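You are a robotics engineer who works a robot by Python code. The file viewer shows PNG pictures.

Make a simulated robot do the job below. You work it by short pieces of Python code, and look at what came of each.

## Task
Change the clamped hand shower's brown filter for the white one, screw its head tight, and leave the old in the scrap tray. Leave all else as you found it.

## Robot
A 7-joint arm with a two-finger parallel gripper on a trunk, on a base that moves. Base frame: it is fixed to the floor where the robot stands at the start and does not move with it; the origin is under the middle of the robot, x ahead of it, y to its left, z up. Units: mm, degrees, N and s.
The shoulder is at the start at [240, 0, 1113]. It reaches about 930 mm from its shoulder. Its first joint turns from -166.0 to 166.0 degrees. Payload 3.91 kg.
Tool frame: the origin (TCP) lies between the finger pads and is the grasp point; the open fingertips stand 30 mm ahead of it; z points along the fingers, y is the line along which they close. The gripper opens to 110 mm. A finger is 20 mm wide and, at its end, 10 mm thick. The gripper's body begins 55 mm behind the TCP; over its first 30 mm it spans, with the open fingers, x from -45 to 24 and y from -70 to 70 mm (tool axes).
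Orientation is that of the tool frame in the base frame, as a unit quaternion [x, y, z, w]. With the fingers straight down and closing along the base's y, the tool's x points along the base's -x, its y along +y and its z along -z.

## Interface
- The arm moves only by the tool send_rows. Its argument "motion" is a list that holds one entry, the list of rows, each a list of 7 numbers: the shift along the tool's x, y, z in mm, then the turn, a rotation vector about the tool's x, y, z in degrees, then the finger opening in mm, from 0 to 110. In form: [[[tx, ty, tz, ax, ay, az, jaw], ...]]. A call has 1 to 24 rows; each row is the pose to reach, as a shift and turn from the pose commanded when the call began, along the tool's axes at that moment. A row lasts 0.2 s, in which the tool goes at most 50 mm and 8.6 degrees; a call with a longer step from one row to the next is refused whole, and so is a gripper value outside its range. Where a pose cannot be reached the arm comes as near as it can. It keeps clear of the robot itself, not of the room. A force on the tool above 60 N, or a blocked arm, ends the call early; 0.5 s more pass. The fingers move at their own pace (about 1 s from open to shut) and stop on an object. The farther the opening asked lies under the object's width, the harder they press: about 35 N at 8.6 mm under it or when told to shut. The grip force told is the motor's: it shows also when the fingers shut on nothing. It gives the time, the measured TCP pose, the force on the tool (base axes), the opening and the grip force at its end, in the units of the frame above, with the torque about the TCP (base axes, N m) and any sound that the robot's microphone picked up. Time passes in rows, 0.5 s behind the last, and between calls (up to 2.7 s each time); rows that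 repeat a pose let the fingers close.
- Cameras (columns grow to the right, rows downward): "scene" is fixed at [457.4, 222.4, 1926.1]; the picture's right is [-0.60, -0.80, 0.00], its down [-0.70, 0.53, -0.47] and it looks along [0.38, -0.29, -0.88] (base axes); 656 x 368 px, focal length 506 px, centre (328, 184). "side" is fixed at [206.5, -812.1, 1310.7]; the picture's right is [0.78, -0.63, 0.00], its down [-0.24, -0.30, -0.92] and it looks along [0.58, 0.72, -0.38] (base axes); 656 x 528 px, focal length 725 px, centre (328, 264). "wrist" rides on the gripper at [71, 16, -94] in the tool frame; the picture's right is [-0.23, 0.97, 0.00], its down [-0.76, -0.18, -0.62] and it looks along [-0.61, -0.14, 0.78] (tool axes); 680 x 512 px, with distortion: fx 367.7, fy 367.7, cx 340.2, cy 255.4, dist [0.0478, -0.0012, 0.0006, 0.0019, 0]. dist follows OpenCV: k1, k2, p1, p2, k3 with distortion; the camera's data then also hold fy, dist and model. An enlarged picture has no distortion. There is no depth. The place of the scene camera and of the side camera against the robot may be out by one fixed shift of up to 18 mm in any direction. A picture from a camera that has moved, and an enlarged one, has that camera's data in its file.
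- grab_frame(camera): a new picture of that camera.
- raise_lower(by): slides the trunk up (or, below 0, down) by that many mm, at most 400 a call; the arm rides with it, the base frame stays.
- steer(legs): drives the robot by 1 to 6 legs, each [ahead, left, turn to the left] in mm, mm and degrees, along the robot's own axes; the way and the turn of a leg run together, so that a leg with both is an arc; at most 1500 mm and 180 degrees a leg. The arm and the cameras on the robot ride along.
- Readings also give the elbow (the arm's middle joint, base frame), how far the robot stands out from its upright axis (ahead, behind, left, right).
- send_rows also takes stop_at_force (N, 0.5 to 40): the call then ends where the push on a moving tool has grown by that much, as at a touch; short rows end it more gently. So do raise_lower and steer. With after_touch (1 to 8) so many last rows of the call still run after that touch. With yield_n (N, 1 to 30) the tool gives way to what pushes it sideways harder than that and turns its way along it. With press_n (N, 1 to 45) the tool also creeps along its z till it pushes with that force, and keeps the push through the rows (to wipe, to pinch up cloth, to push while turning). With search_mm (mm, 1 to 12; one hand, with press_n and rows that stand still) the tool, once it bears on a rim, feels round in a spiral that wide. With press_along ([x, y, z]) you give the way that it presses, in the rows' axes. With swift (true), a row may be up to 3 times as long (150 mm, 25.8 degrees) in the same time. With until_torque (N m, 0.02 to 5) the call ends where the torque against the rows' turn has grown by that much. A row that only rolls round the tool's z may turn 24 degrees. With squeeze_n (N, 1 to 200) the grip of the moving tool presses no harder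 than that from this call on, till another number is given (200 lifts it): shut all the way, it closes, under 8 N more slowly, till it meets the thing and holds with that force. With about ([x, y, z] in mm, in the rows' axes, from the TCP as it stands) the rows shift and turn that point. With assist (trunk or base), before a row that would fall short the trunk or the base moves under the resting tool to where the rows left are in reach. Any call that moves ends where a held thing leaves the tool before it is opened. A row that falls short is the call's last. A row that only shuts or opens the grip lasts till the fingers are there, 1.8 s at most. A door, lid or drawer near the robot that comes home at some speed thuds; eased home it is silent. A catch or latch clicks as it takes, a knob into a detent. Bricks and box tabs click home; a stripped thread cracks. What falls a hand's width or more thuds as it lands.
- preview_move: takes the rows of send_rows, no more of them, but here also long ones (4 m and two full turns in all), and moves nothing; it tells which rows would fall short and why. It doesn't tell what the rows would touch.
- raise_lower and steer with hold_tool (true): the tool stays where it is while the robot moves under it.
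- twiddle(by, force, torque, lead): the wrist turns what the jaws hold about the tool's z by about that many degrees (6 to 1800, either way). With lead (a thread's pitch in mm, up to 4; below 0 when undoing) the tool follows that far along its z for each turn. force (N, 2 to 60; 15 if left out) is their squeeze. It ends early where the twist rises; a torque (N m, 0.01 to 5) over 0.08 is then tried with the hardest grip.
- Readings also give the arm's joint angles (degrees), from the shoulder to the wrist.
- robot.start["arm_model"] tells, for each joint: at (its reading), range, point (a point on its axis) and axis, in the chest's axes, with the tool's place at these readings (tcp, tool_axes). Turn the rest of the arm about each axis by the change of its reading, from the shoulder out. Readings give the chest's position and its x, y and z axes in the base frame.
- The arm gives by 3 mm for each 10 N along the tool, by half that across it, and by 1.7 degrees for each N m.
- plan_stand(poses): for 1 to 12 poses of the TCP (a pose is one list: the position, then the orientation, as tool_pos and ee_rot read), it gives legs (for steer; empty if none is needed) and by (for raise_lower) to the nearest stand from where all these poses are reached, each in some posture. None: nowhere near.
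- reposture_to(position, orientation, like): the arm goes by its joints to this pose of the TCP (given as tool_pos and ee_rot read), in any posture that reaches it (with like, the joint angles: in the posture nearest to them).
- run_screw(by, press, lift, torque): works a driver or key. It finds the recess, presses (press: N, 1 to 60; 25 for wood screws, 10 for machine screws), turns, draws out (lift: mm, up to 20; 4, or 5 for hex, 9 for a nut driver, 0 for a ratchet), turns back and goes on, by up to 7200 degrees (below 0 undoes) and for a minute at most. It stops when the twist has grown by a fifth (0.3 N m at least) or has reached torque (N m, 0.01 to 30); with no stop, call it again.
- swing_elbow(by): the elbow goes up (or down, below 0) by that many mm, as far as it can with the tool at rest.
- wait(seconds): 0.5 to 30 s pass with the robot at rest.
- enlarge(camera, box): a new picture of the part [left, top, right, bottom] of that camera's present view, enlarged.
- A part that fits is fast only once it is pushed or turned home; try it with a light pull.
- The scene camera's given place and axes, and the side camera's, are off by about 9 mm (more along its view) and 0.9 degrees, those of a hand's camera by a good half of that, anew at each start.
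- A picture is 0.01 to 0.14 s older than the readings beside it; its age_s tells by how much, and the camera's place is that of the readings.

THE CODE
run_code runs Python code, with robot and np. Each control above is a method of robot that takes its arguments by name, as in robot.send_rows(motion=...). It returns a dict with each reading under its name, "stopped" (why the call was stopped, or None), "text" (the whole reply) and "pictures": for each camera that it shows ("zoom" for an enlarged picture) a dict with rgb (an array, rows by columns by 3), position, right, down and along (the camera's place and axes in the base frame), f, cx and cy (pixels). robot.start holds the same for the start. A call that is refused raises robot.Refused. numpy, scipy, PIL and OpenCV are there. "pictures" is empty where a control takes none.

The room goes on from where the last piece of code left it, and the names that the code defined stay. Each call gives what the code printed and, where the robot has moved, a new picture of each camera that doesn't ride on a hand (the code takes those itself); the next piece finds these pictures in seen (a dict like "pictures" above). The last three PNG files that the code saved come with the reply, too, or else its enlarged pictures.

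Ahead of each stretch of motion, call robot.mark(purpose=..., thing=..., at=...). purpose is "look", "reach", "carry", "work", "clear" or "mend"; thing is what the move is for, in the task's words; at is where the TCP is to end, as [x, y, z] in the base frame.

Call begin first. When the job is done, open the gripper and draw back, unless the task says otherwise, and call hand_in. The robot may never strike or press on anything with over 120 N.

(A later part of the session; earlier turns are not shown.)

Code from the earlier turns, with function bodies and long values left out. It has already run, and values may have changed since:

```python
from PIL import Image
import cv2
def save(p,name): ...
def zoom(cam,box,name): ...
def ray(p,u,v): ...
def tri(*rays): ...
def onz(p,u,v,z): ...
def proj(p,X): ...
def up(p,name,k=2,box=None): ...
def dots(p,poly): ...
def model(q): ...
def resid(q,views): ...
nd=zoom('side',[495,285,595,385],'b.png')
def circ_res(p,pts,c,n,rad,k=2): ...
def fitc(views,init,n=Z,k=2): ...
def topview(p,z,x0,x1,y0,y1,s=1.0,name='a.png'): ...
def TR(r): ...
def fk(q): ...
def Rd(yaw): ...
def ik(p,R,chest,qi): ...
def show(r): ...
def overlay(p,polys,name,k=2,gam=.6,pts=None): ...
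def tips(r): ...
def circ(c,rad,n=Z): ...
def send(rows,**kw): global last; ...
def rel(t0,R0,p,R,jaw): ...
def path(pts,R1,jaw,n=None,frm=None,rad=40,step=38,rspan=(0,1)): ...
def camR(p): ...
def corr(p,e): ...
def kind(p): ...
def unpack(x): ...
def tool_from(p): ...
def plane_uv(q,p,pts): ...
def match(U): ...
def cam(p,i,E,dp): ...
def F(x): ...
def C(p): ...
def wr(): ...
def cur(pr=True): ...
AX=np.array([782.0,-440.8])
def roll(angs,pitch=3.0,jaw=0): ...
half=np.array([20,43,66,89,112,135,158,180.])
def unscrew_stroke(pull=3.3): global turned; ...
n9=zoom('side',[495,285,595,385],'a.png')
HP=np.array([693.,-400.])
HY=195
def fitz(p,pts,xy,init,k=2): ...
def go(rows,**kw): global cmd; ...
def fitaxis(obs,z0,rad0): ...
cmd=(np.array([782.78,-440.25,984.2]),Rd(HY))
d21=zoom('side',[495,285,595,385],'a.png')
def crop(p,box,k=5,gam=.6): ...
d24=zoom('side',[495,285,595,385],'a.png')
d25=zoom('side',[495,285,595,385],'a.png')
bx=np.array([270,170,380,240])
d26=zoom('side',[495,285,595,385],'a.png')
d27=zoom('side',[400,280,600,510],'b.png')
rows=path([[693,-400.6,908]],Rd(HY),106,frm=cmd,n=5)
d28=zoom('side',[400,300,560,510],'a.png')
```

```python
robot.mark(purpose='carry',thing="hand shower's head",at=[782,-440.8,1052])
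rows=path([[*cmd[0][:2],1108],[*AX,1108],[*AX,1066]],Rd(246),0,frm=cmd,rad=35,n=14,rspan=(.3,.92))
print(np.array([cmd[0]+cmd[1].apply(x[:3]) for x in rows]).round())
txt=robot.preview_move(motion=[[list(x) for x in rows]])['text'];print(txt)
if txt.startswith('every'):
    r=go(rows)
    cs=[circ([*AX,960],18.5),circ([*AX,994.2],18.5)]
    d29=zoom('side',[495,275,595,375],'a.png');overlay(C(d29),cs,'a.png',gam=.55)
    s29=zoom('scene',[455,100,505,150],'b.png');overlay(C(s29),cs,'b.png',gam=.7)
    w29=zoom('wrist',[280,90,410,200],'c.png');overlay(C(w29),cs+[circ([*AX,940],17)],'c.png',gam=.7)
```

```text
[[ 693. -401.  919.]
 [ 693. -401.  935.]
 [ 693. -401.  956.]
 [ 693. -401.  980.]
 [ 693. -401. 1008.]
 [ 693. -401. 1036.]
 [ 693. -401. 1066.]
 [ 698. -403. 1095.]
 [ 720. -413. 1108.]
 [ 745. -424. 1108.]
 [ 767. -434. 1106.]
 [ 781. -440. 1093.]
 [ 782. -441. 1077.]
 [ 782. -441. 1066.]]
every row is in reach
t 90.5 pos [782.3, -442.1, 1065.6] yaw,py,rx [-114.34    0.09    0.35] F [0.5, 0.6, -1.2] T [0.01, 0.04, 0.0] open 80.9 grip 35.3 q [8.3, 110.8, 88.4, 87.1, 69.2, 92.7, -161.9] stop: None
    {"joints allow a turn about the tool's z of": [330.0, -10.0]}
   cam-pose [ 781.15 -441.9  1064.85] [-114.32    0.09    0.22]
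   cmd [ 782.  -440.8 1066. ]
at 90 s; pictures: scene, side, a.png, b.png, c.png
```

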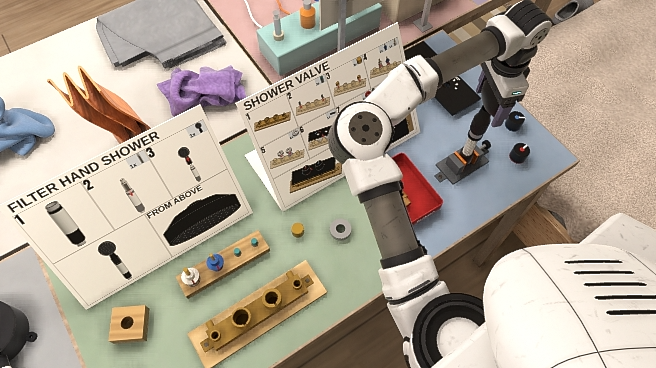

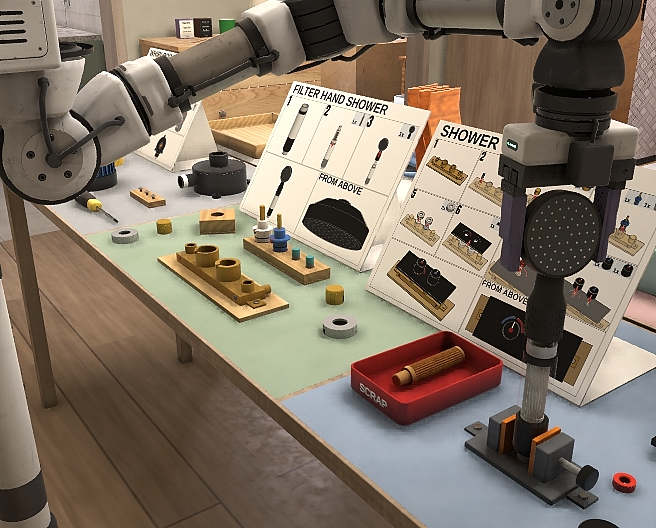

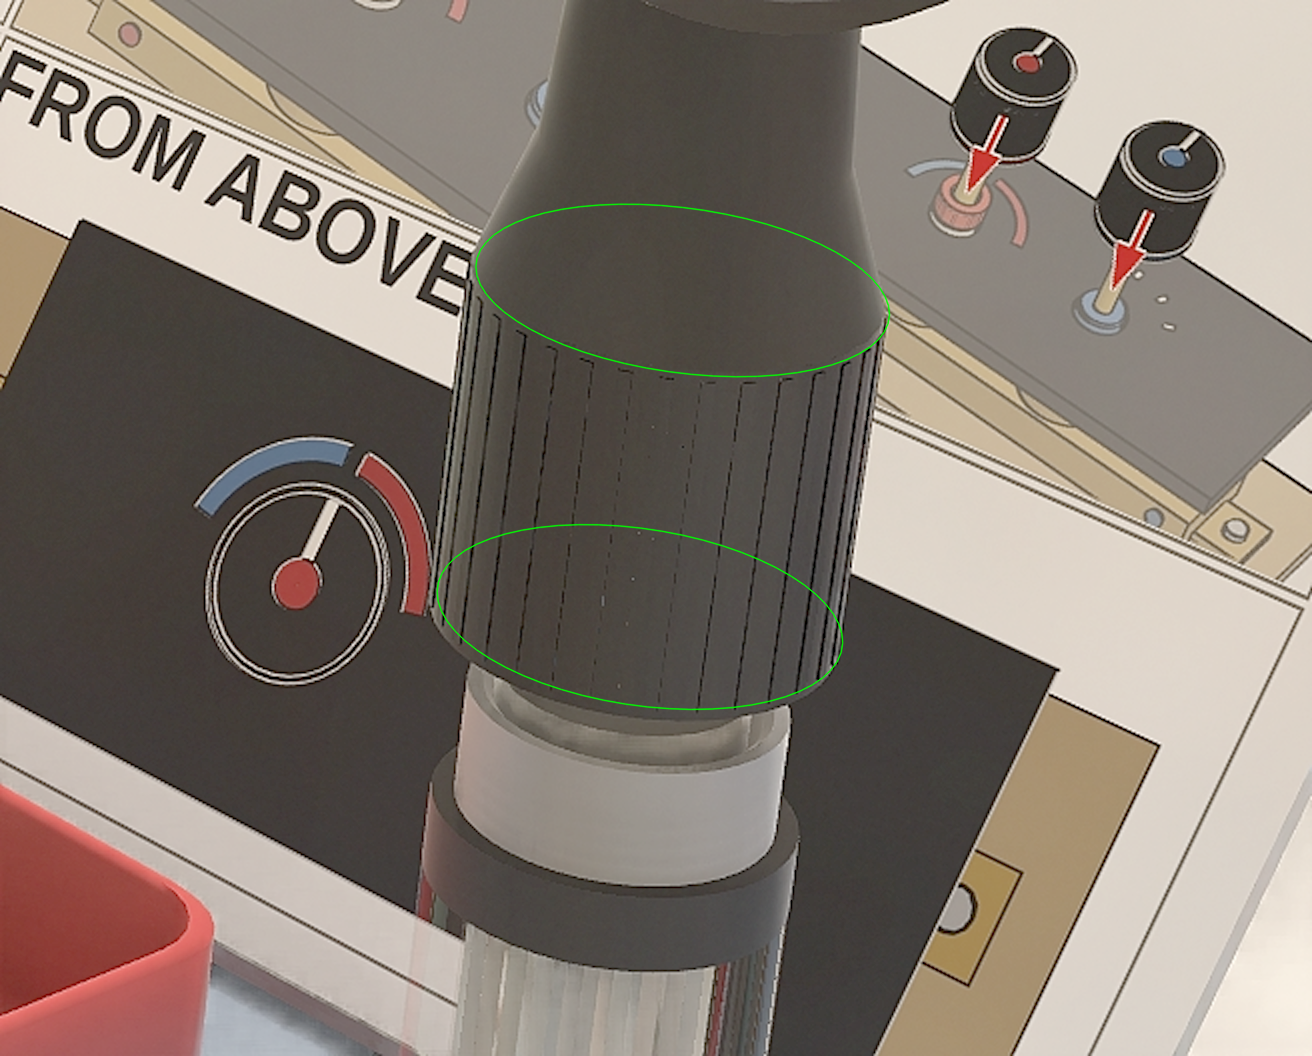

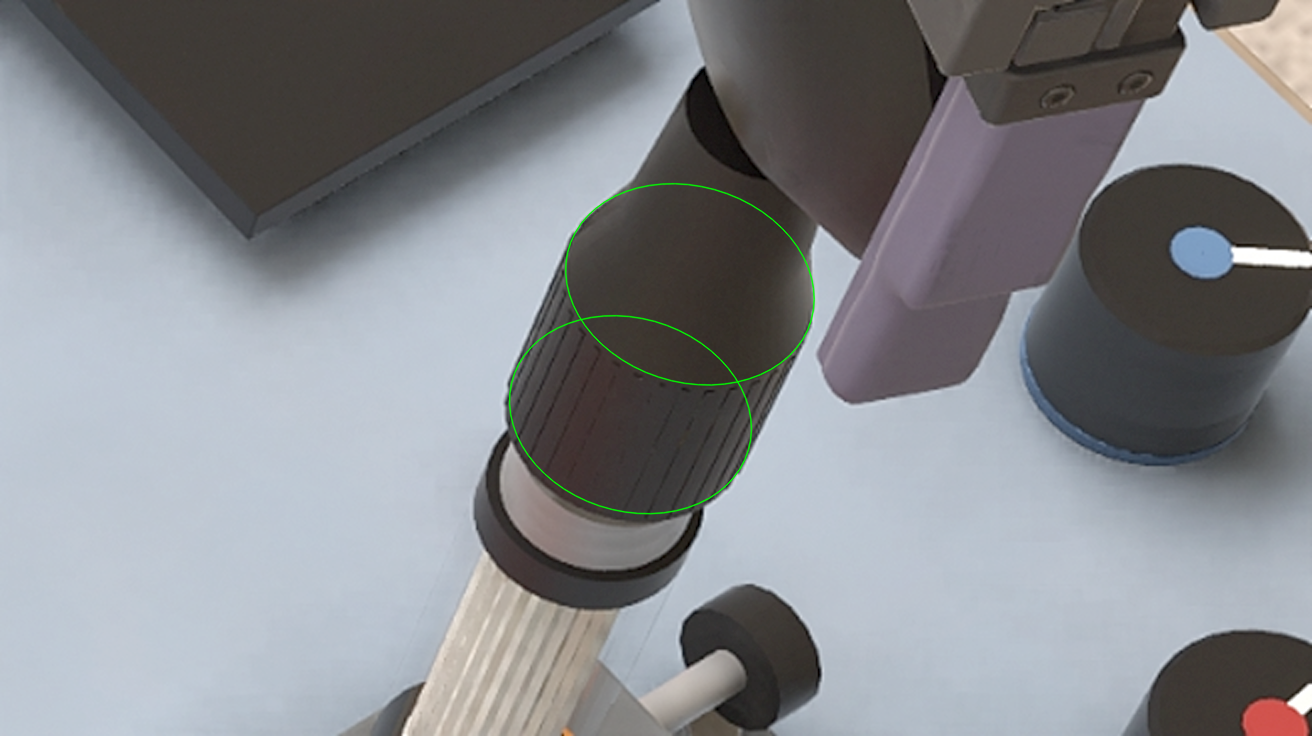

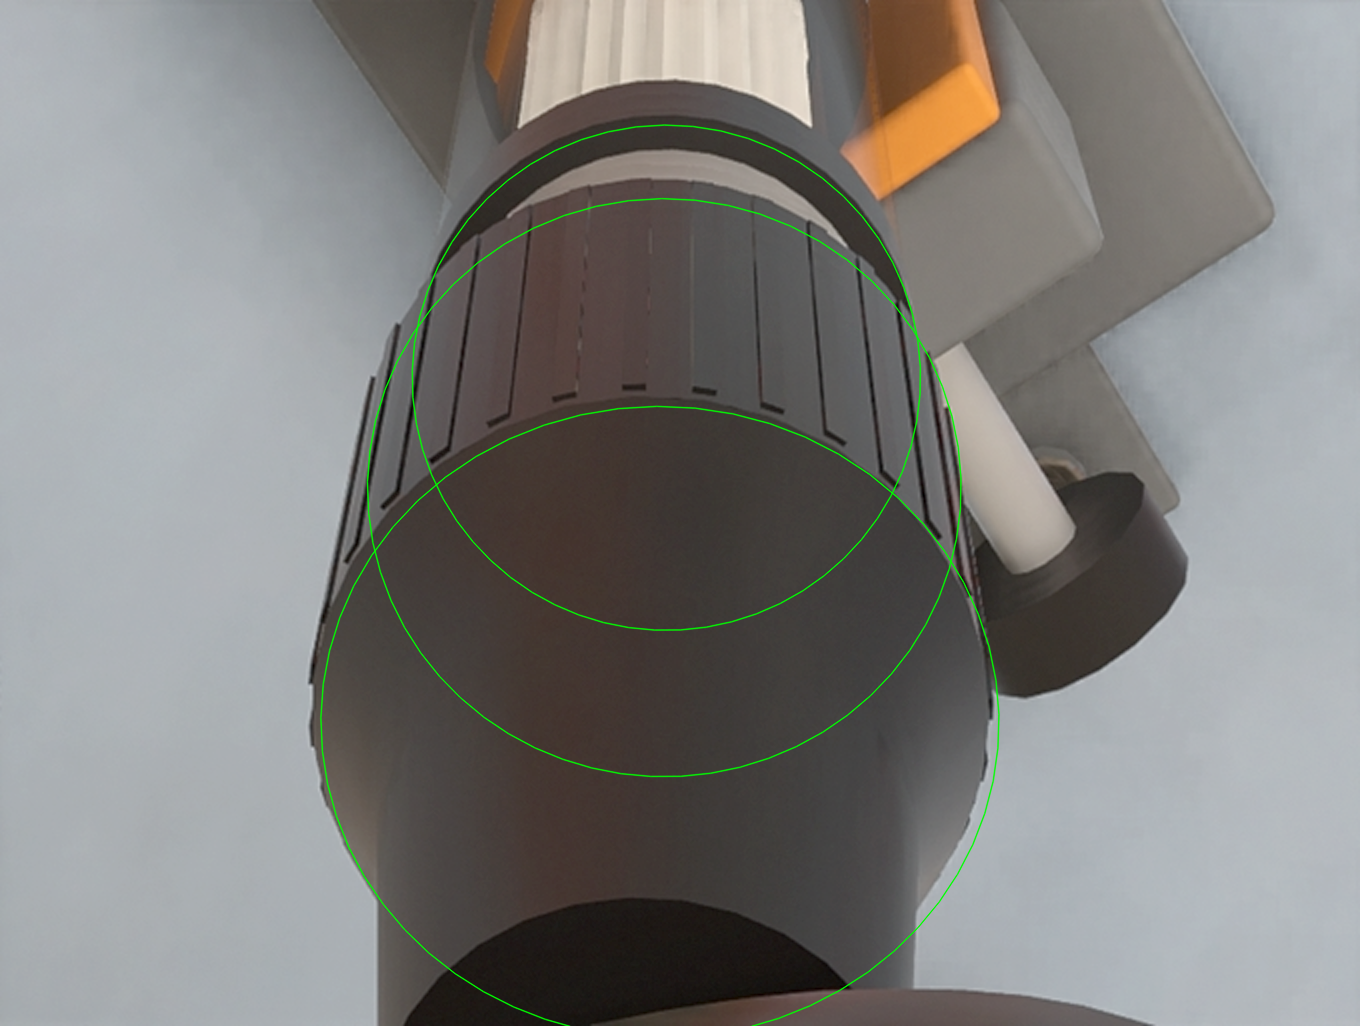

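```python
AX2=AX+[0.2,-0.3]
rows=[rel(*cmd,[*AX2,z],Rd(246),0) for z in (1063,1060,1058,1056,1054.5,1053,1051.5,1050,1048.5)]
r=go(rows,stop_at_force=4)
print(r['text'].split('\n')[-3:])
d30=zoom('side',[495,285,595,385],'a.png');overlay(C(d30),[],'a.png')
```

```text
t 92.8 pos [784.0, -442.0, 1051.3] yaw,py,rx [-114.24    0.22    0.13] F [0.3, -0.5, -0.4] T [-0.04, 0.01, -0.01] open 80.9 grip 34.9 q [8.2, 109.9, 89.3, 87.9, 69.9, 91.5, -162.1] stop: stopped in row 9: the force on the tool changed by as much as was asked; the commanded pose now lies on the row's line, as far along as the tool got
    {"joints allow a turn about the tool's z of": [330.0, -10.0], 'stopped in row 9': "the force on the tool changed by as much as was asked; the commanded pose now lies on the row's line, as far along as the tool got"}
   cam-pose [ 780.9  -441.96 1051.93] [-114.22    0.17    0.1 ]
   cmd resynced
   cmd [ 780.9  -441.96 1051.93]
['chest position: [360.0, 0.2, 1110.6]', 'chest axes: [[1.0, 0.0014, 0.0], [-0.0014, 1.0, 0.0], [0.0, 0.0, 1.0]]', "stopped in row 9: the force on the tool changed by as much as was asked; the commanded pose now lies on the row's line, as far along as the tool got"]
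at 93 s; pictures: scene, side, a.png
```

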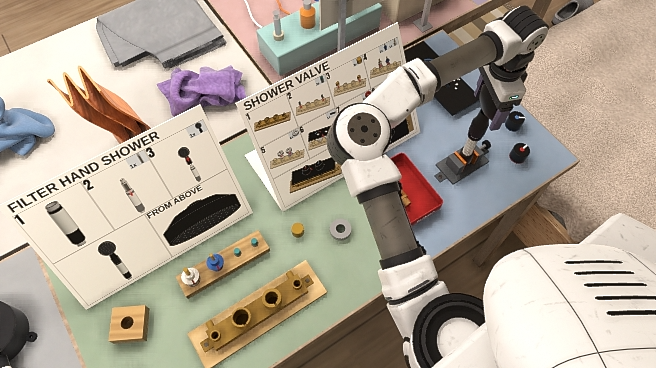

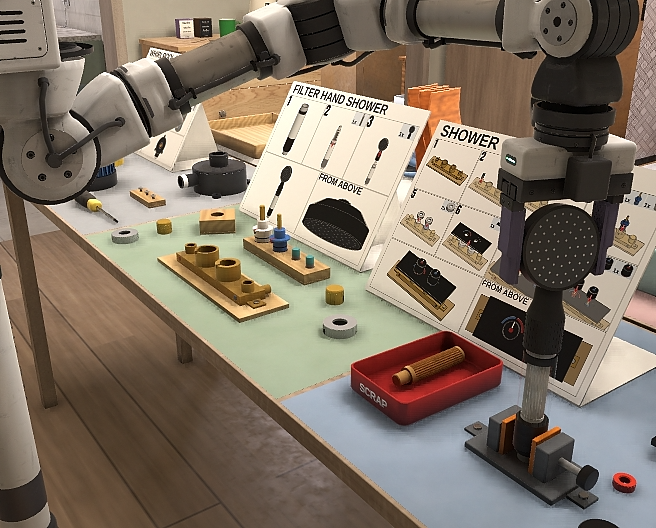

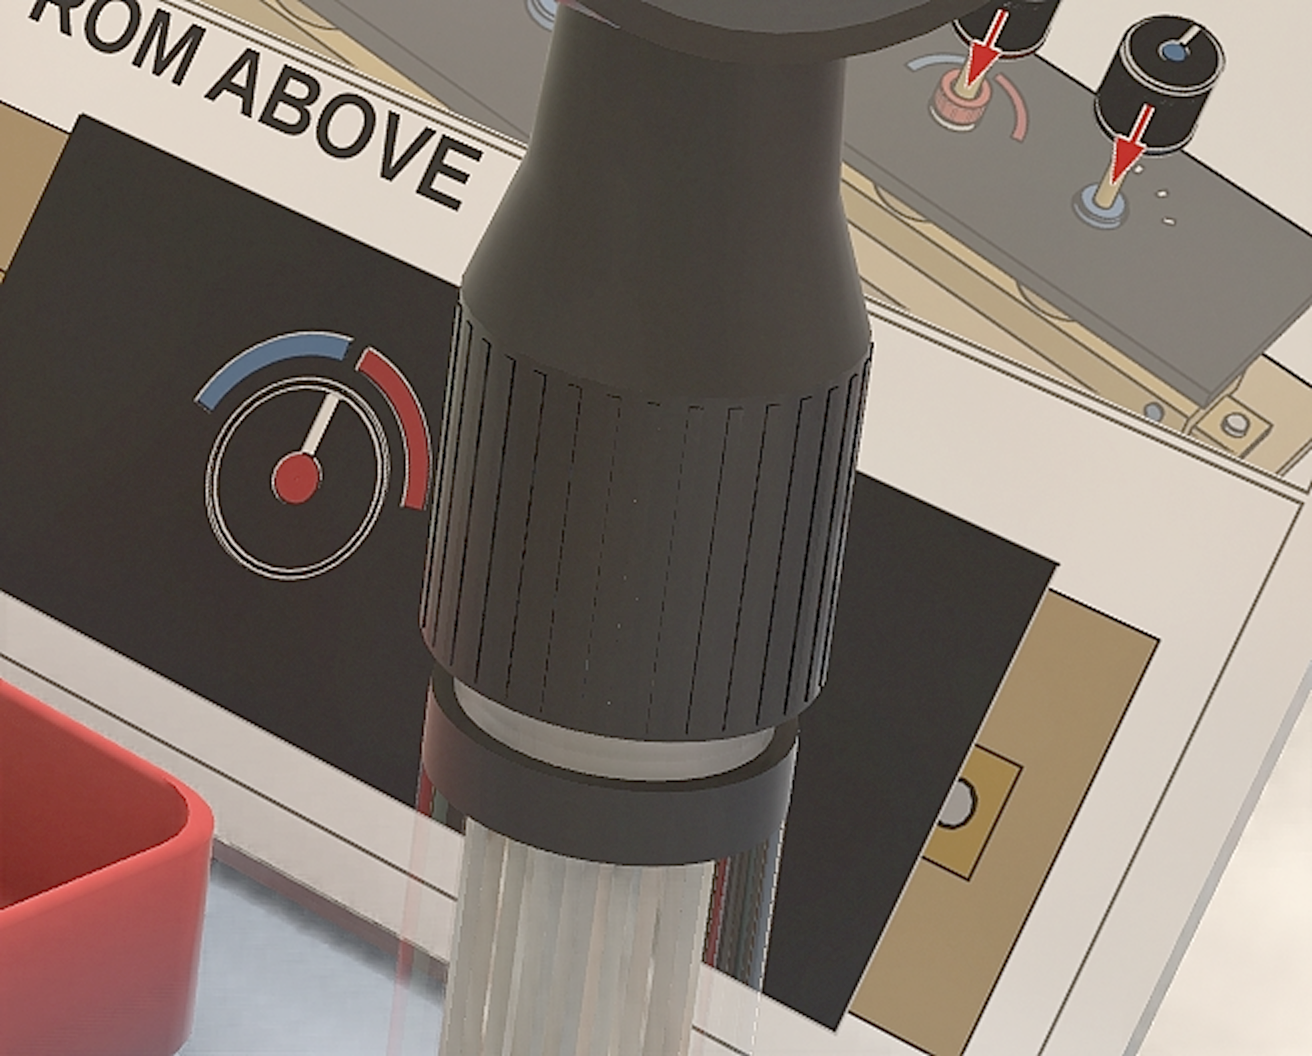

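```python
cmd=(np.array([*AX2,1052.4]),Rd(246))
robot.mark(purpose='work',thing="hand shower's head",at=[782,-440.8,1046])
angs=[6,20,40,61,82,103,124,145,165]
rows=[[0,0,2.5*min(1,a/20)+a/180,0,0,a,0] for a in angs]
r=go(rows,until_torque=0.5)
d31=zoom('side',[495,285,595,385],'a.png');overlay(C(d31),[],'a.png')
overlay(C(wr()),[],'b.png',k=1)
```

```text
t 95.0 pos [782.9, -440.5, 1049.9] yaw,py,rx [81.08 -0.16 -0.01] F [-0.7, 5.2, 4.5] T [0.07, 0.09, 0.05] open 80.8 grip 34.5 q [8.8, 100.3, 79.5, 88.5, 80.0, 100.7, -0.2] stop: None
    {"joints allow a turn about the tool's z of": [170.0, -180.0]}
   cam-pose [ 782.32 -438.66 1051.67] [81.09 -0.25  0.04]
   cmd [ 782.2  -441.1  1048.98]
at 95 s; pictures: scene, side, a.png, b.png
```

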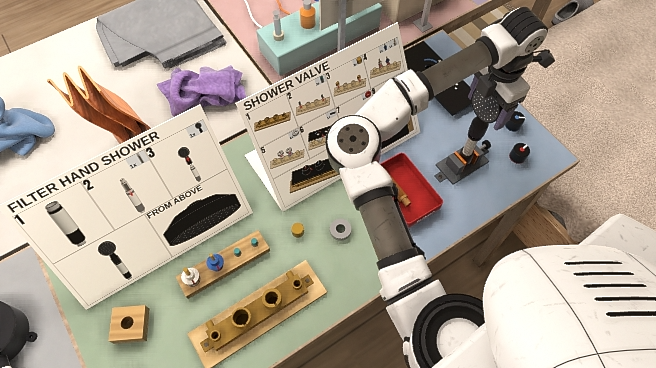

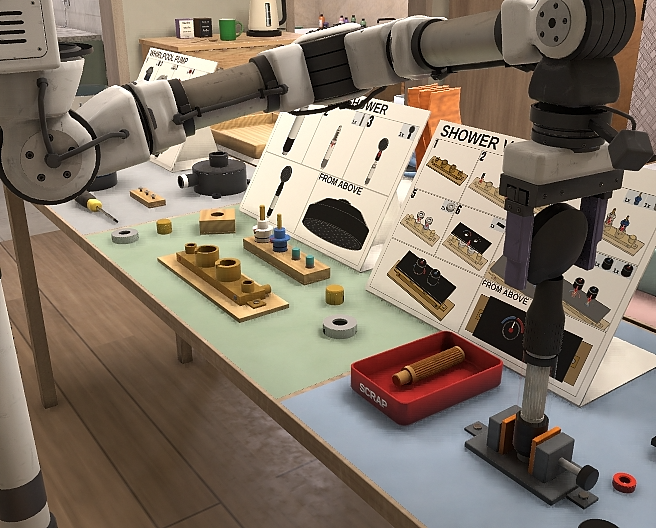

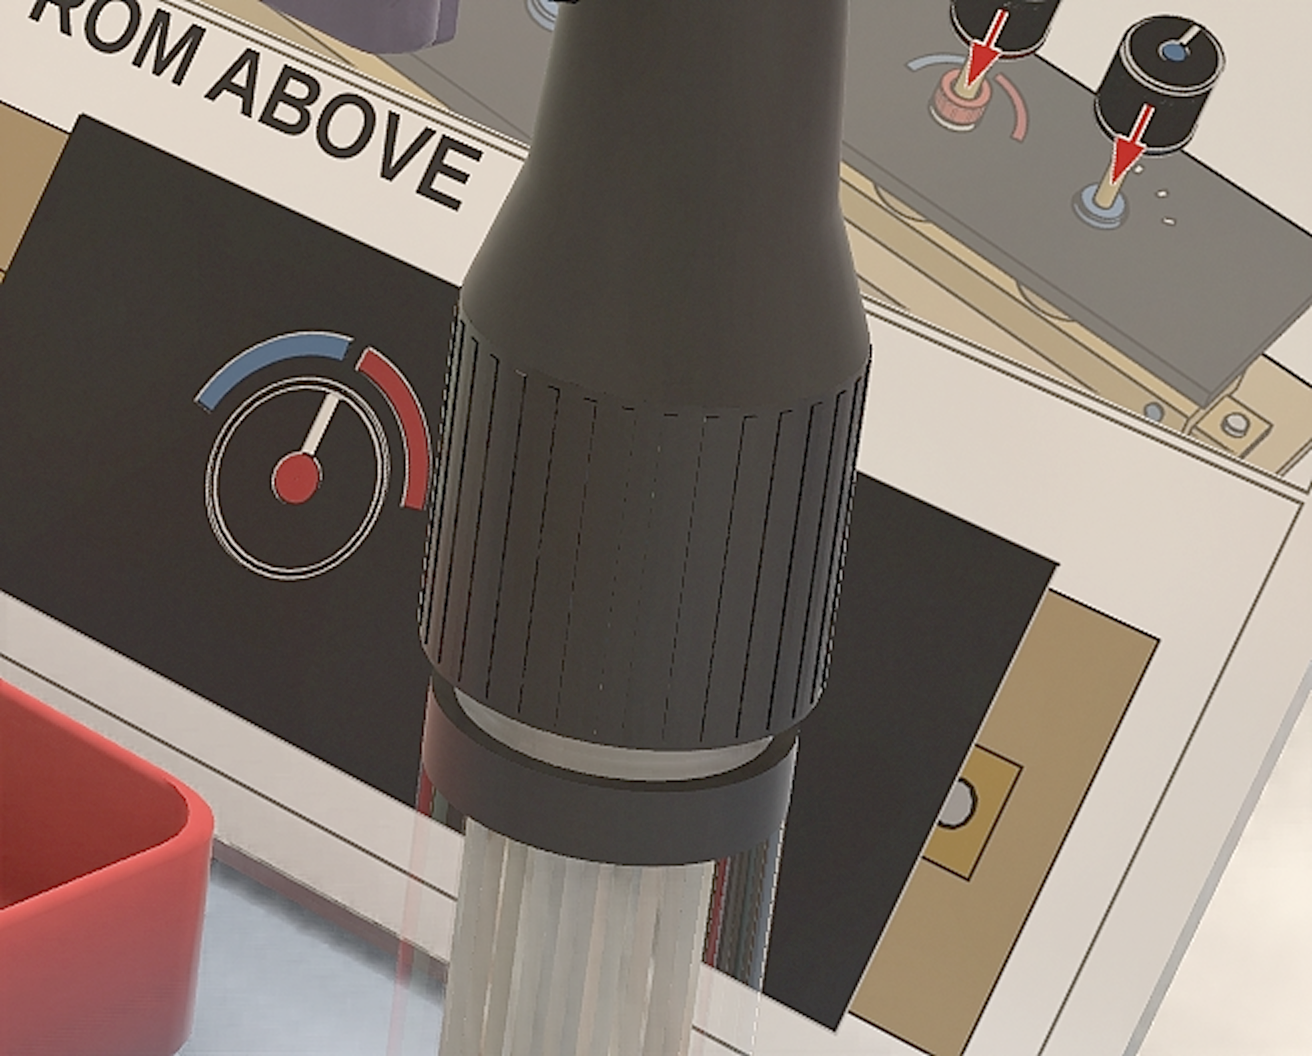

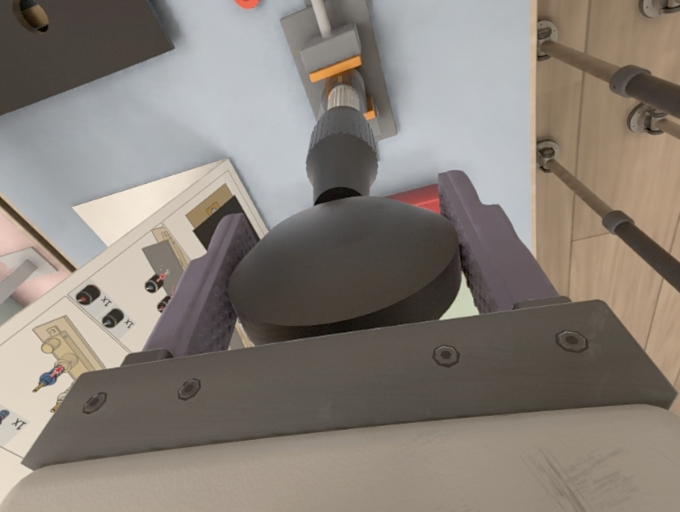

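```python
screwed=165
angs=[18,40,63,86,109,131,150]
rows=[[0,0,a/180-0.8*min(1,a/150),0,0,a,0] for a in angs]
txt=robot.preview_move(motion=[rows])['text'];print(txt)
def screw_stroke():
    global screwed
    dz=cmd[0][2]-(1052.4-screwed/180)
    rows=[[0,0,0,0,0,0,95]]+[[0,0,dz*min(1,a/90),0,0,-a,95] for a in half]+[[0,0,dz,0,0,-180,0]]
    r=go(rows)
    if r['stopped'] or abs(r['opening']-81.1)>1: return False
    r=go([[0,0,a/180*1.4,0,0,a,0] for a in half],until_torque=0.35)
    if r['stopped']: return False
    screwed+=180
    return True
if txt.startswith('every'):
    r=go(rows,until_torque=0.5)
    if not r['stopped']:
        screwed+=150
        ok=screw_stroke() and screw_stroke()
print(screwed)
d32=zoom('side',[495,285,595,385],'a.png');overlay(C(d32),[],'a.png')
overlay(C(wr()),[],'b.png',k=1)
```

```text
every row is in reach
t 96.8 pos [783.5, -441.8, 1050.0] yaw,py,rx [-68.97   0.22  -0.12] F [3.4, -0.9, 2.5] T [0.0, 0.02, 0.05] open 80.8 grip 35.6 q [8.9, 100.8, 80.2, 88.1, 79.2, 99.9, 150.1] stop: None
    {"joints allow a turn about the tool's z of": [20.0, -330.0]}
   cam-pose [ 780.31 -442.37 1050.59] [-68.98   0.11  -0.09]
   cmd [ 782.2  -441.1  1048.95]
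t 101.1 pos [783.3, -441.3, 1050.3] yaw,py,rx [111.1    0.16  -0.03] F [0.4, 0.6, -0.3] T [0.03, 0.01, 0.01] open 80.8 grip 35.3 q [8.0, 110.4, 89.8, 88.1, 69.4, 90.9, -27.3] stop: None
    {"joints allow a turn about the tool's z of": [200.0, -150.0]}
   cam-pose [ 782.28 -440.29 1051.  ] [111.03   0.18   0.05]
   cmd [ 782.2  -441.1  1050.65]
t 103.1 pos [782.3, -441.1, 1048.3] yaw,py,rx [-68.91  -0.09  -0.06] F [1.4, 2.1, 1.8] T [0.0, 0.02, 0.08] open 80.8 grip 35.2 q [9.0, 99.6, 78.9, 88.5, 80.6, 101.2, 149.8] stop: None
    {"joints allow a turn about the tool's z of": [20.0, -330.0]}
   cam-pose [ 781.77 -441.08 1049.36] [-68.98  -0.22  -0.1 ]
   cmd [ 782.2  -441.1  1049.25]
t 107.3 pos [782.9, -441.6, 1049.7] yaw,py,rx [111.19   0.19   0.13] F [1.1, 1.9, 0.0] T [0.01, -0.05, -0.04] open 80.8 grip 34.9 q [8.2, 111.0, 90.6, 88.0, 69.0, 90.4, -27.1] stop: None
    {"joints allow a turn about the tool's z of": [200.0, -150.0]}
   cam-pose [ 781.57 -441.48 1048.35] [111.16   0.03   0.2 ]
   cmd [ 782.2  -441.1  1049.65]
t 109.5 pos [782.5, -440.4, 1047.8] yaw,py,rx [-68.81  -0.12  -0.22] F [2.0, 3.3, 1.9] T [0.07, 0.01, 0.07] open 80.8 grip 35.1 q [8.8, 99.8, 79.2, 88.7, 80.4, 100.7, 149.7] stop: None
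    {"joints allow a turn about the tool's z of": [20.0, -330.0]}
   cam-pose [ 781.16 -441.13 1048.06] [-68.98  -0.03  -0.13]
   cmd [ 782.2  -441.1  1048.25]
675
at 109 s; pictures: scene, side, a.png, b.png
```

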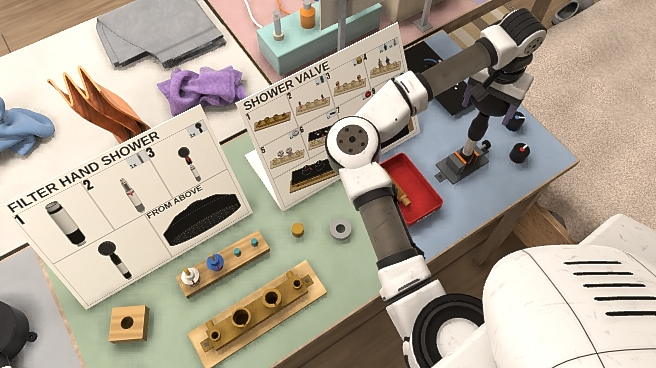

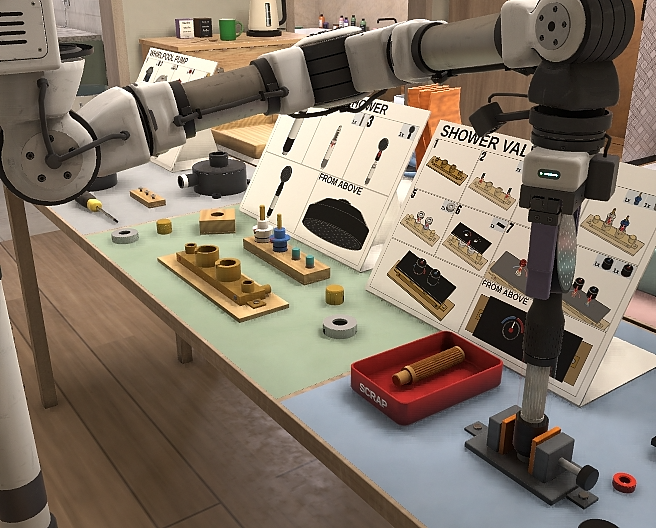

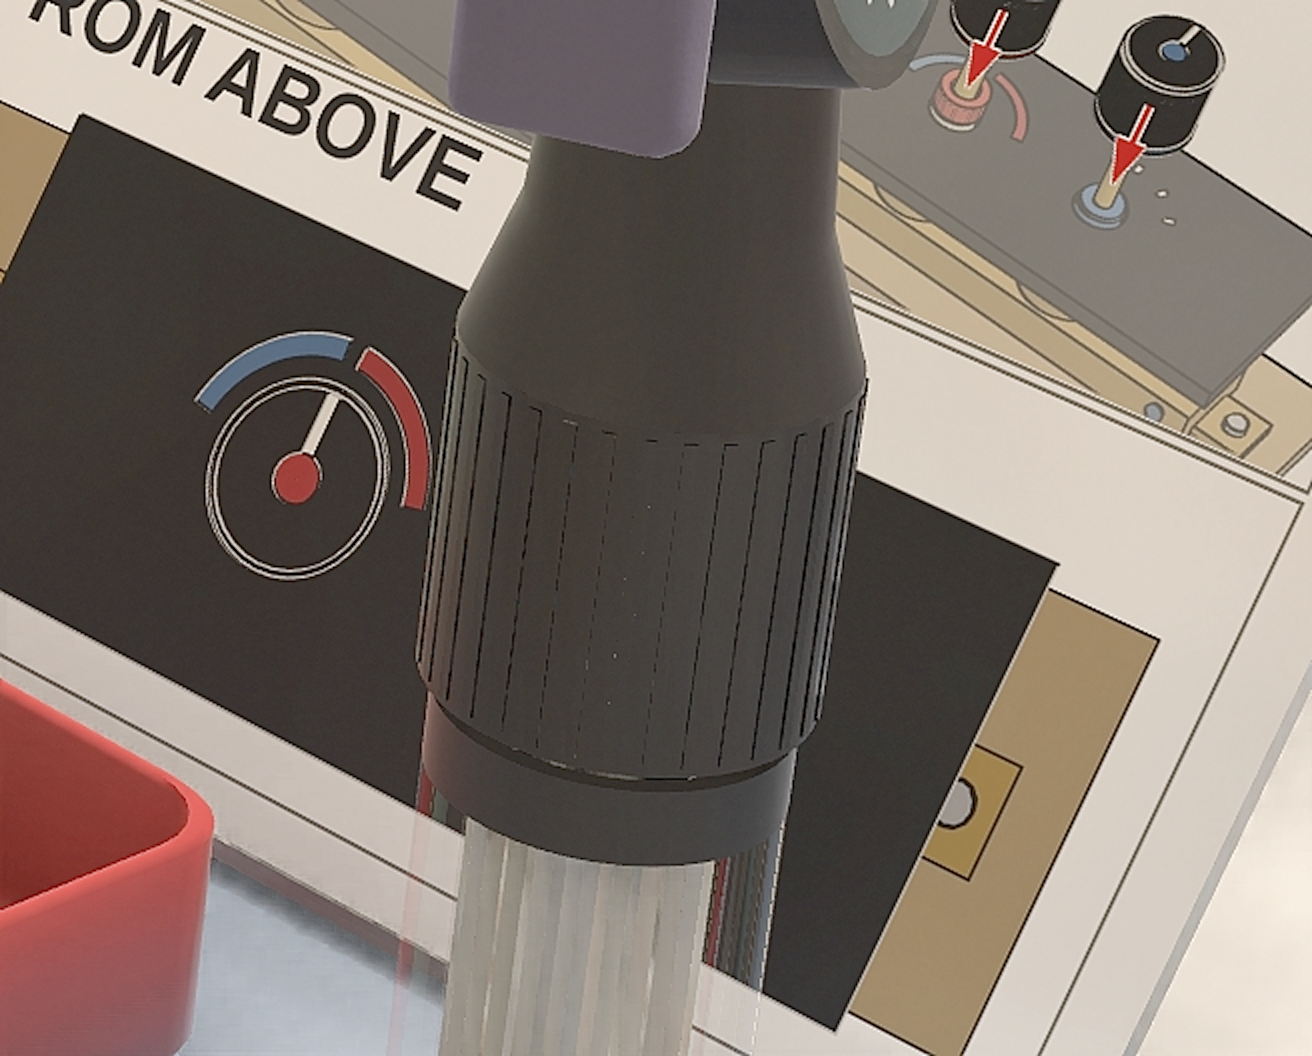

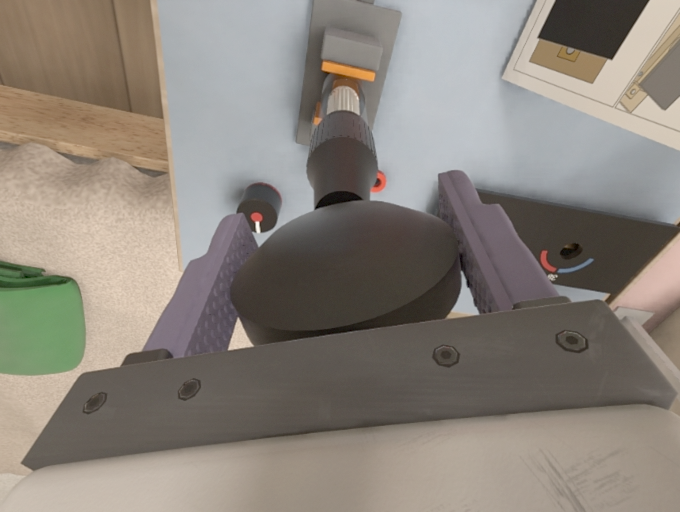

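```python
def regrip():
    dz=cmd[0][2]-(1052.4-screwed/180)
    r=go([[0,0,0,0,0,0,95]]+[[0,0,dz*min(1,a/90),0,0,-a,95] for a in half]+[[0,0,dz,0,0,-180,0]])
    return not r['stopped'] and abs(r['opening']-81.1)<1
if screw_stroke() and regrip():
    r=go([[0,0,a/180*1.2,0,0,a,0] for a in (20,43,66,89,110,128,143,155,165,173,180)],until_torque=0.3)
    if not r['stopped']: screwed+=180
print(screwed)
d33=zoom('side',[495,285,595,385],'a.png');overlay(C(d33),[],'a.png')
overlay(C(wr()),[],'b.png',k=1)
```

```text
t 113.7 pos [783.6, -442.2, 1047.7] yaw,py,rx [111.19   0.28   0.19] F [1.5, 0.0, 0.0] T [-0.01, 0.01, 0.01] open 80.8 grip 35.0 q [8.1, 111.4, 91.2, 88.0, 68.4, 89.7, -27.0] stop: None
    {"joints allow a turn about the tool's z of": [200.0, -150.0]}
   cam-pose [ 782.4  -441.23 1047.49] [111.31   0.2    0.12]
   cmd [ 782.2  -441.1  1048.65]
t 116.0 pos [783.1, -440.5, 1046.0] yaw,py,rx [-69.22  -0.16   0.03] F [-2.3, 5.8, -0.2] T [-0.04, -0.01, 0.08] open 80.8 grip 34.8 q [8.8, 99.9, 79.6, 88.7, 80.3, 100.5, 150.0] stop: None
    {"joints allow a turn about the tool's z of": [20.0, -330.0]}
   cam-pose [ 782.05 -440.72 1046.7 ] [-69.13  -0.14   0.02]
   cmd [ 782.2  -441.1  1047.25]
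t 120.2 pos [783.8, -442.0, 1045.3] yaw,py,rx [110.94   0.15   0.38] F [-0.4, 0.1, -0.7] T [0.02, 0.04, 0.0] open 80.8 grip 34.7 q [8.2, 111.5, 91.5, 88.1, 68.3, 89.6, -26.7] stop: None
    {"joints allow a turn about the tool's z of": [200.0, -150.0]}
   cam-pose [ 781.86 -440.35 1046.29] [111.02   0.08   0.14]
   cmd [ 782.2  -441.1  1047.65]
t 122.8 pos [781.8, -439.9, 1045.2] yaw,py,rx [-68.97  -0.03  -0.16] F [-2.1, 5.5, -0.1] T [-0.03, 0.04, 0.09] open 80.8 grip 34.5 q [8.7, 99.9, 79.7, 88.7, 80.2, 100.3, 149.9] stop: None
    {"joints allow a turn about the tool's z of": [20.0, -330.0]}
   cam-pose [ 781.26 -439.93 1045.95] [-69.02  -0.12  -0.18]
   cmd [ 782.2  -441.1  1046.45]
1035
at 123 s; pictures: scene, side, a.png, b.png
```

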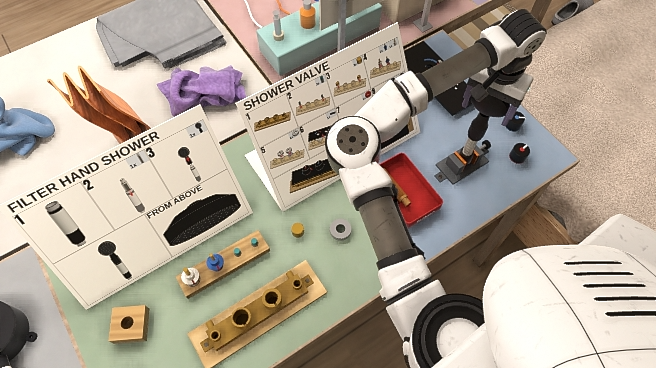

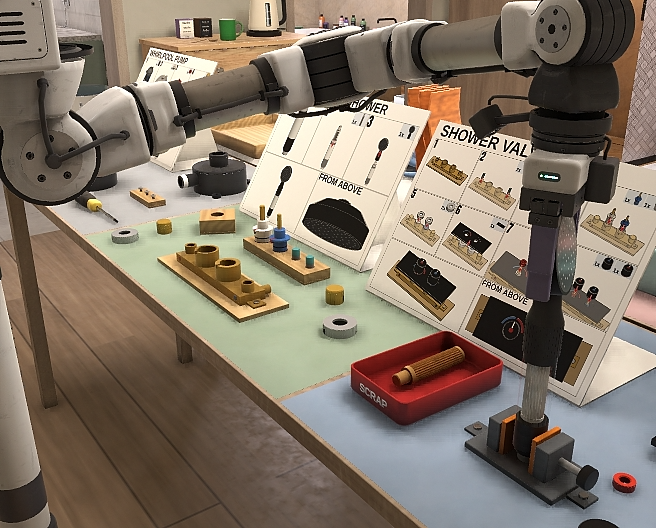

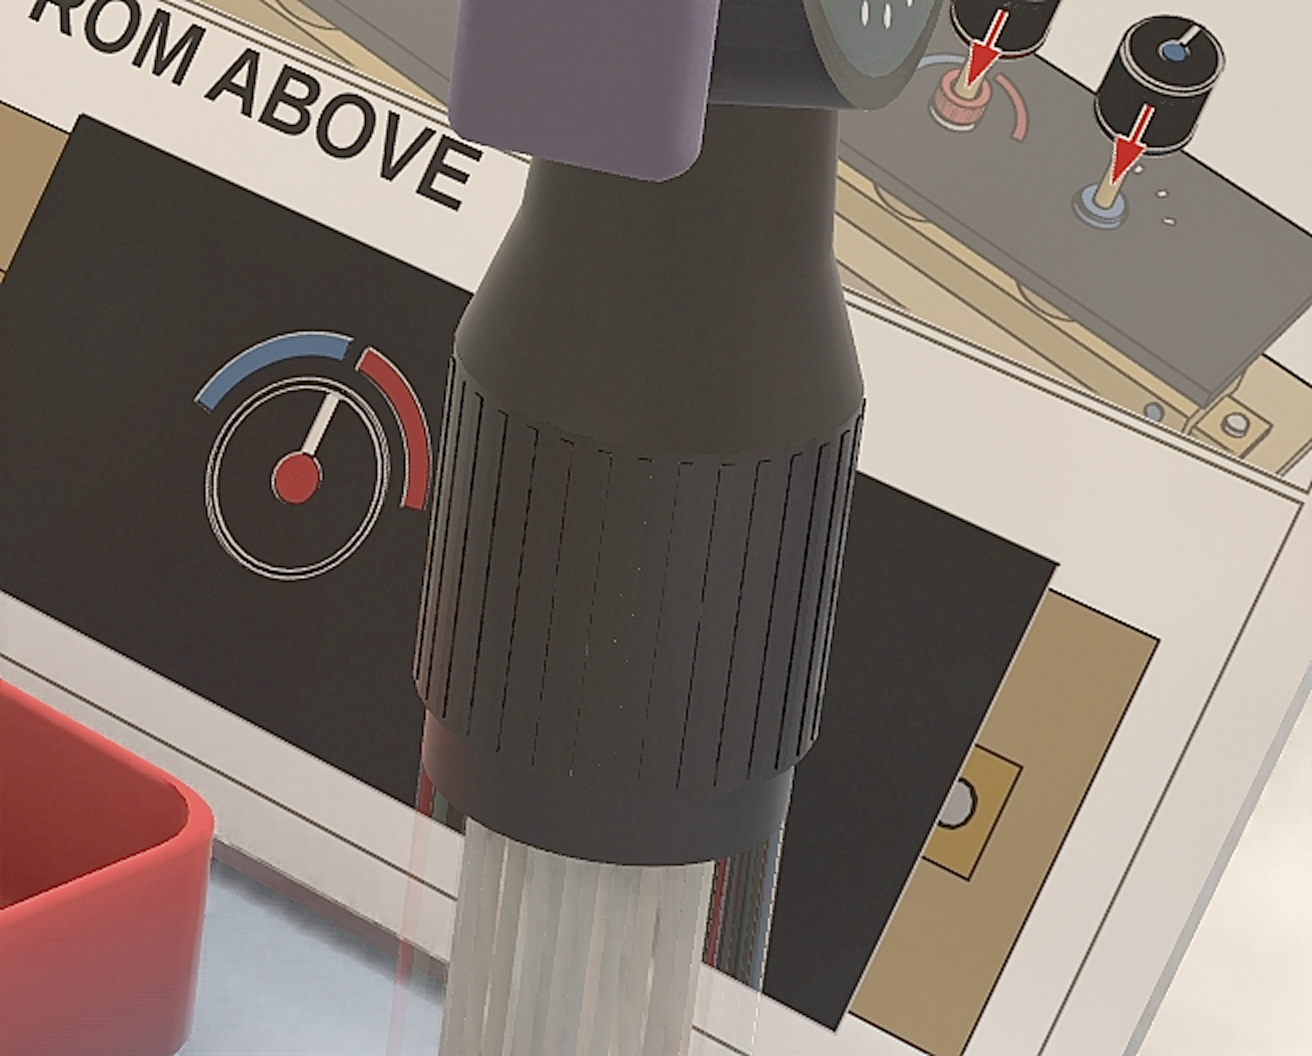

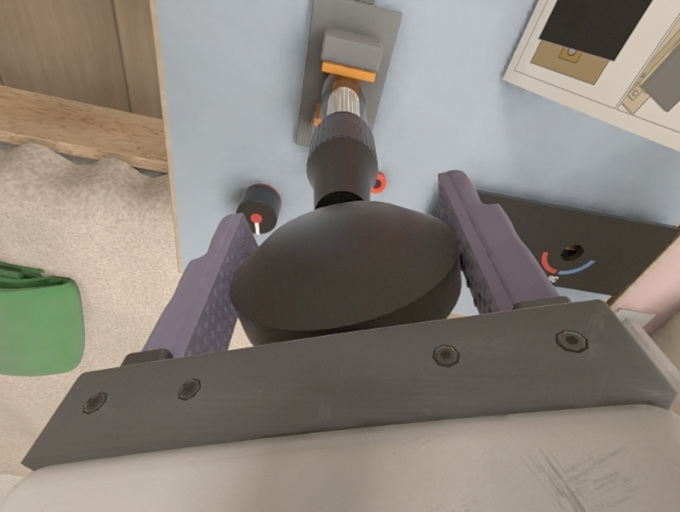

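```python
if regrip():
    c0=cmd
    r=go([[0,0,a/180,0,0,a,0] for a in [8,16,23,29]+list(np.arange(33,91,3))],until_torque=0.5)
    print(r['text'].split('\n')[-2:])
d34=zoom('side',[495,285,595,385],'a.png');overlay(C(d34),[],'a.png')
overlay(C(wr()),[],'b.png',k=1)
```

```text
t 127.1 pos [783.7, -442.6, 1046.2] yaw,py,rx [111.19   0.12   0.22] F [1.5, 2.6, 0.5] T [-0.03, 0.0, -0.01] open 80.8 grip 35.1 q [8.1, 111.6, 91.6, 88.3, 68.3, 89.2, -27.1] stop: None
    {"joints allow a turn about the tool's z of": [200.0, -150.0]}
   cam-pose [ 782.22 -441.7  1045.57] [111.23   0.06   0.13]
   cmd [ 782.2  -441.1  1046.65]
t 130.9 pos [783.3, -442.9, 1045.9] yaw,py,rx [65.5  -0.03  0.16] F [1.1, 0.1, -0.2] T [-0.03, -0.05, -0.12] open 80.8 grip 35.2 q [8.1, 107.8, 87.7, 88.4, 72.2, 92.7, 17.3] stop: stopped in row 11: the torque grew by the amount asked; the commanded pose is now the measured one
    {"joints allow a turn about the tool's z of": [150.0, -190.0], 'stopped in row 11': 'the torque grew by the amount asked; the commanded pose is now the measured one'}
   cam-pose [ 781.72 -440.46 1045.91] [65.61  0.1   0.09]
   cmd resynced
   cmd [ 781.72 -440.46 1045.91]
['chest axes: [[1.0, 0.0013, 0.0], [-0.0013, 1.0, 0.0], [0.0, 0.0, 1.0]]', 'stopped in row 11: the torque grew by the amount asked; the commanded pose is now the measured one']
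at 131 s; pictures: scene, side, a.png, b.png
```

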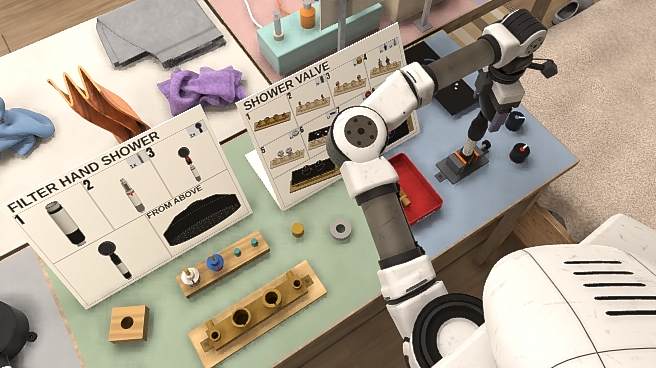

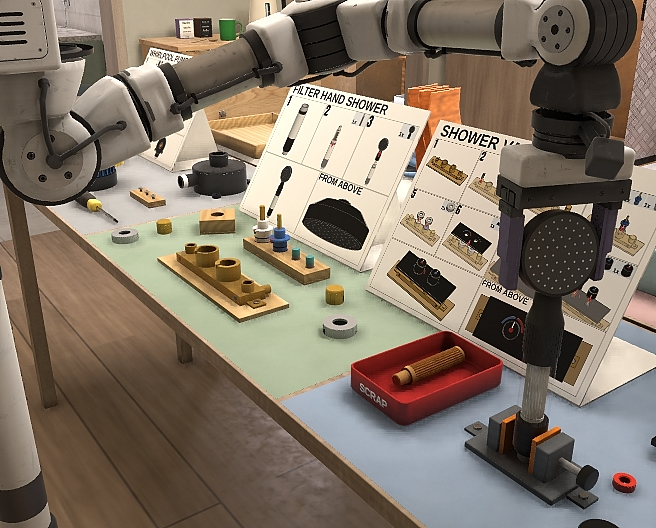

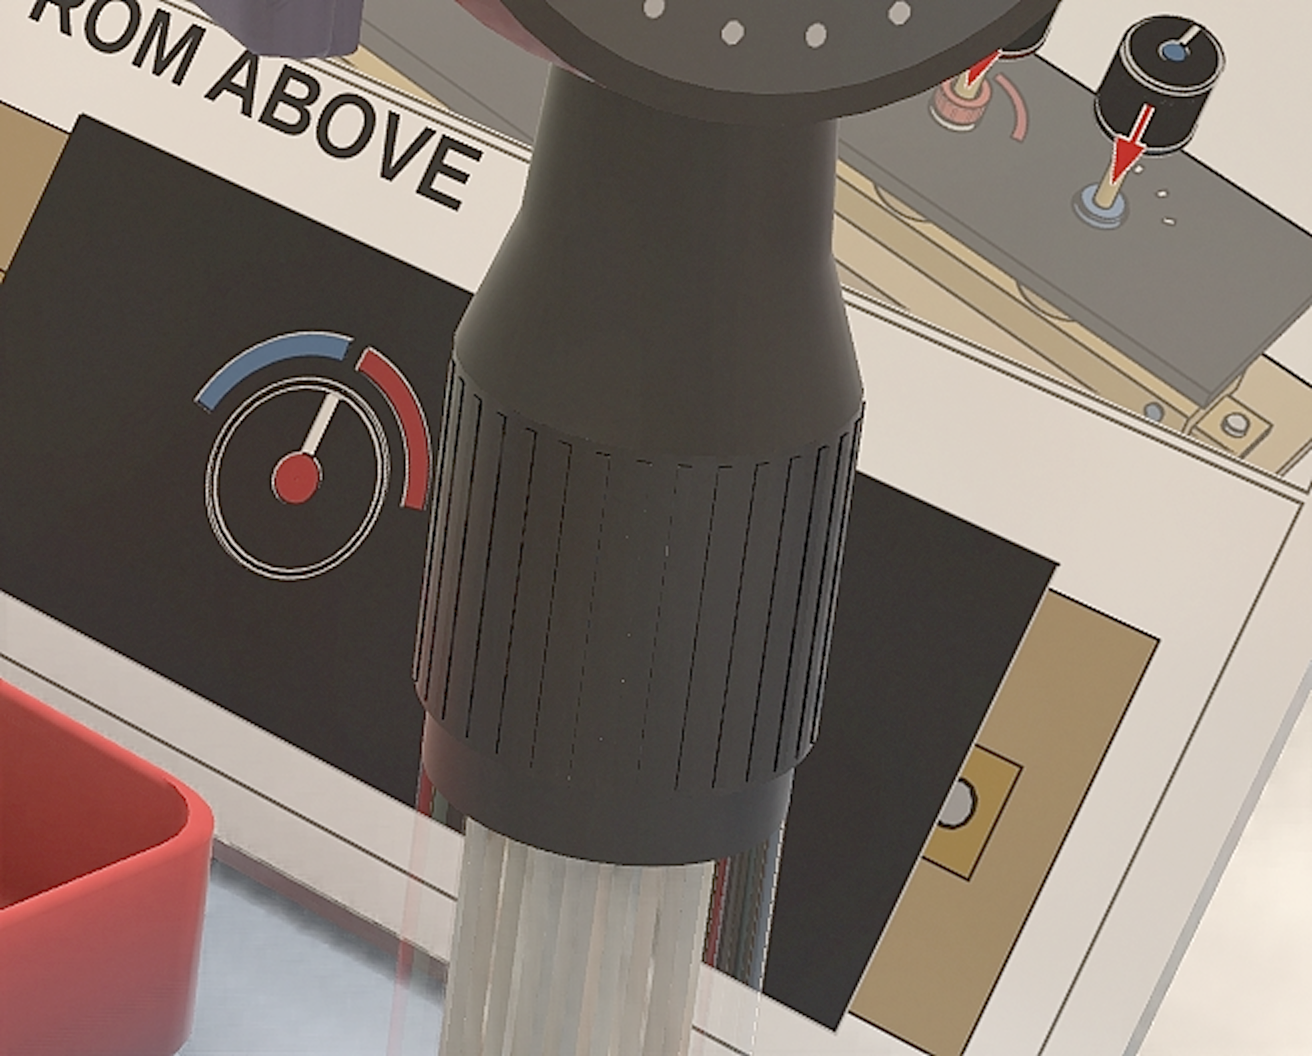

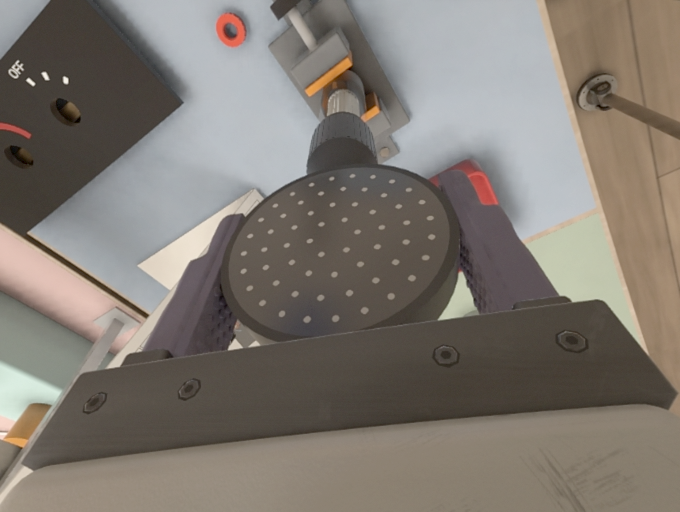

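```python
h0=zoom('side',[503,203,603,303],'a.png')
r=go([[0,0,0,0,0,a,0] for a in (0.7,1.3,1.9)])
print(r['text'])
h1=zoom('side',[503,203,603,303],'a.png')
d35=zoom('side',[495,285,595,385],'b.png')
bx2=np.array([200,170,440,440])
def cr(p,box,k=2,gam=.5):
    a=np.asarray(p['rgb']).astype(np.uint8)[box[1]:box[3],box[0]:box[2]]
    a=cv2.resize(a,None,fx=k,fy=k,interpolation=cv2.INTER_CUBIC);return (255*(a/255)**gam).astype(np.uint8)
Image.fromarray(np.hstack([cr(nd,bx2),cr(d34,bx2),cr(d35,bx2)])).save('b.png')
```

```text
t 131.9 pos [783.3, -442.9, 1045.9] yaw,py,rx [65.   -0.1   0.06] F [-0.8, 0.6, 0.1] T [-0.01, 0.02, 0.47] open 80.8 grip 35.0 q [8.1, 107.8, 87.7, 88.4, 72.2, 92.8, 17.8] stop: None
    {"joints allow a turn about the tool's z of": [150.0, -190.0]}
   cam-pose [ 781.69 -441.76 1046.23] [64.96  0.02  0.15]
   cmd [ 781.72 -440.46 1045.91]
time: 131.9
tool_pos: [783.3, -442.9, 1045.9]
ee_rot: [-0.537, 0.843, 0.0, 0.001]
ft_force: [-0.8, 0.6, 0.1]
torque: [-0.01, 0.02, 0.47]
opening: 80.8
grasp_force: 35.0
joint angles: [8.1, 107.8, 87.7, 88.4, 72.2, 92.8, 17.8]
elbow: [793.9, -81.5, 1222.6]
joints allow a turn about the tool's z of: [150.0, -190.0]
trunk travel left (down, up): [-626.0, 56.0]
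robot x, y, heading: [222.5, -0.9, -0.0]
stands out: [647.0, 340.0, 340.0, 529.0]
chest position: [359.2, -0.1, 1110.6]
chest axes: [[1.0, 0.0015, 0.0], [-0.0015, 1.0, 0.0], [0.0, 0.0, 1.0]]
at 132 s; pictures: scene, side, a.png, b.png
```

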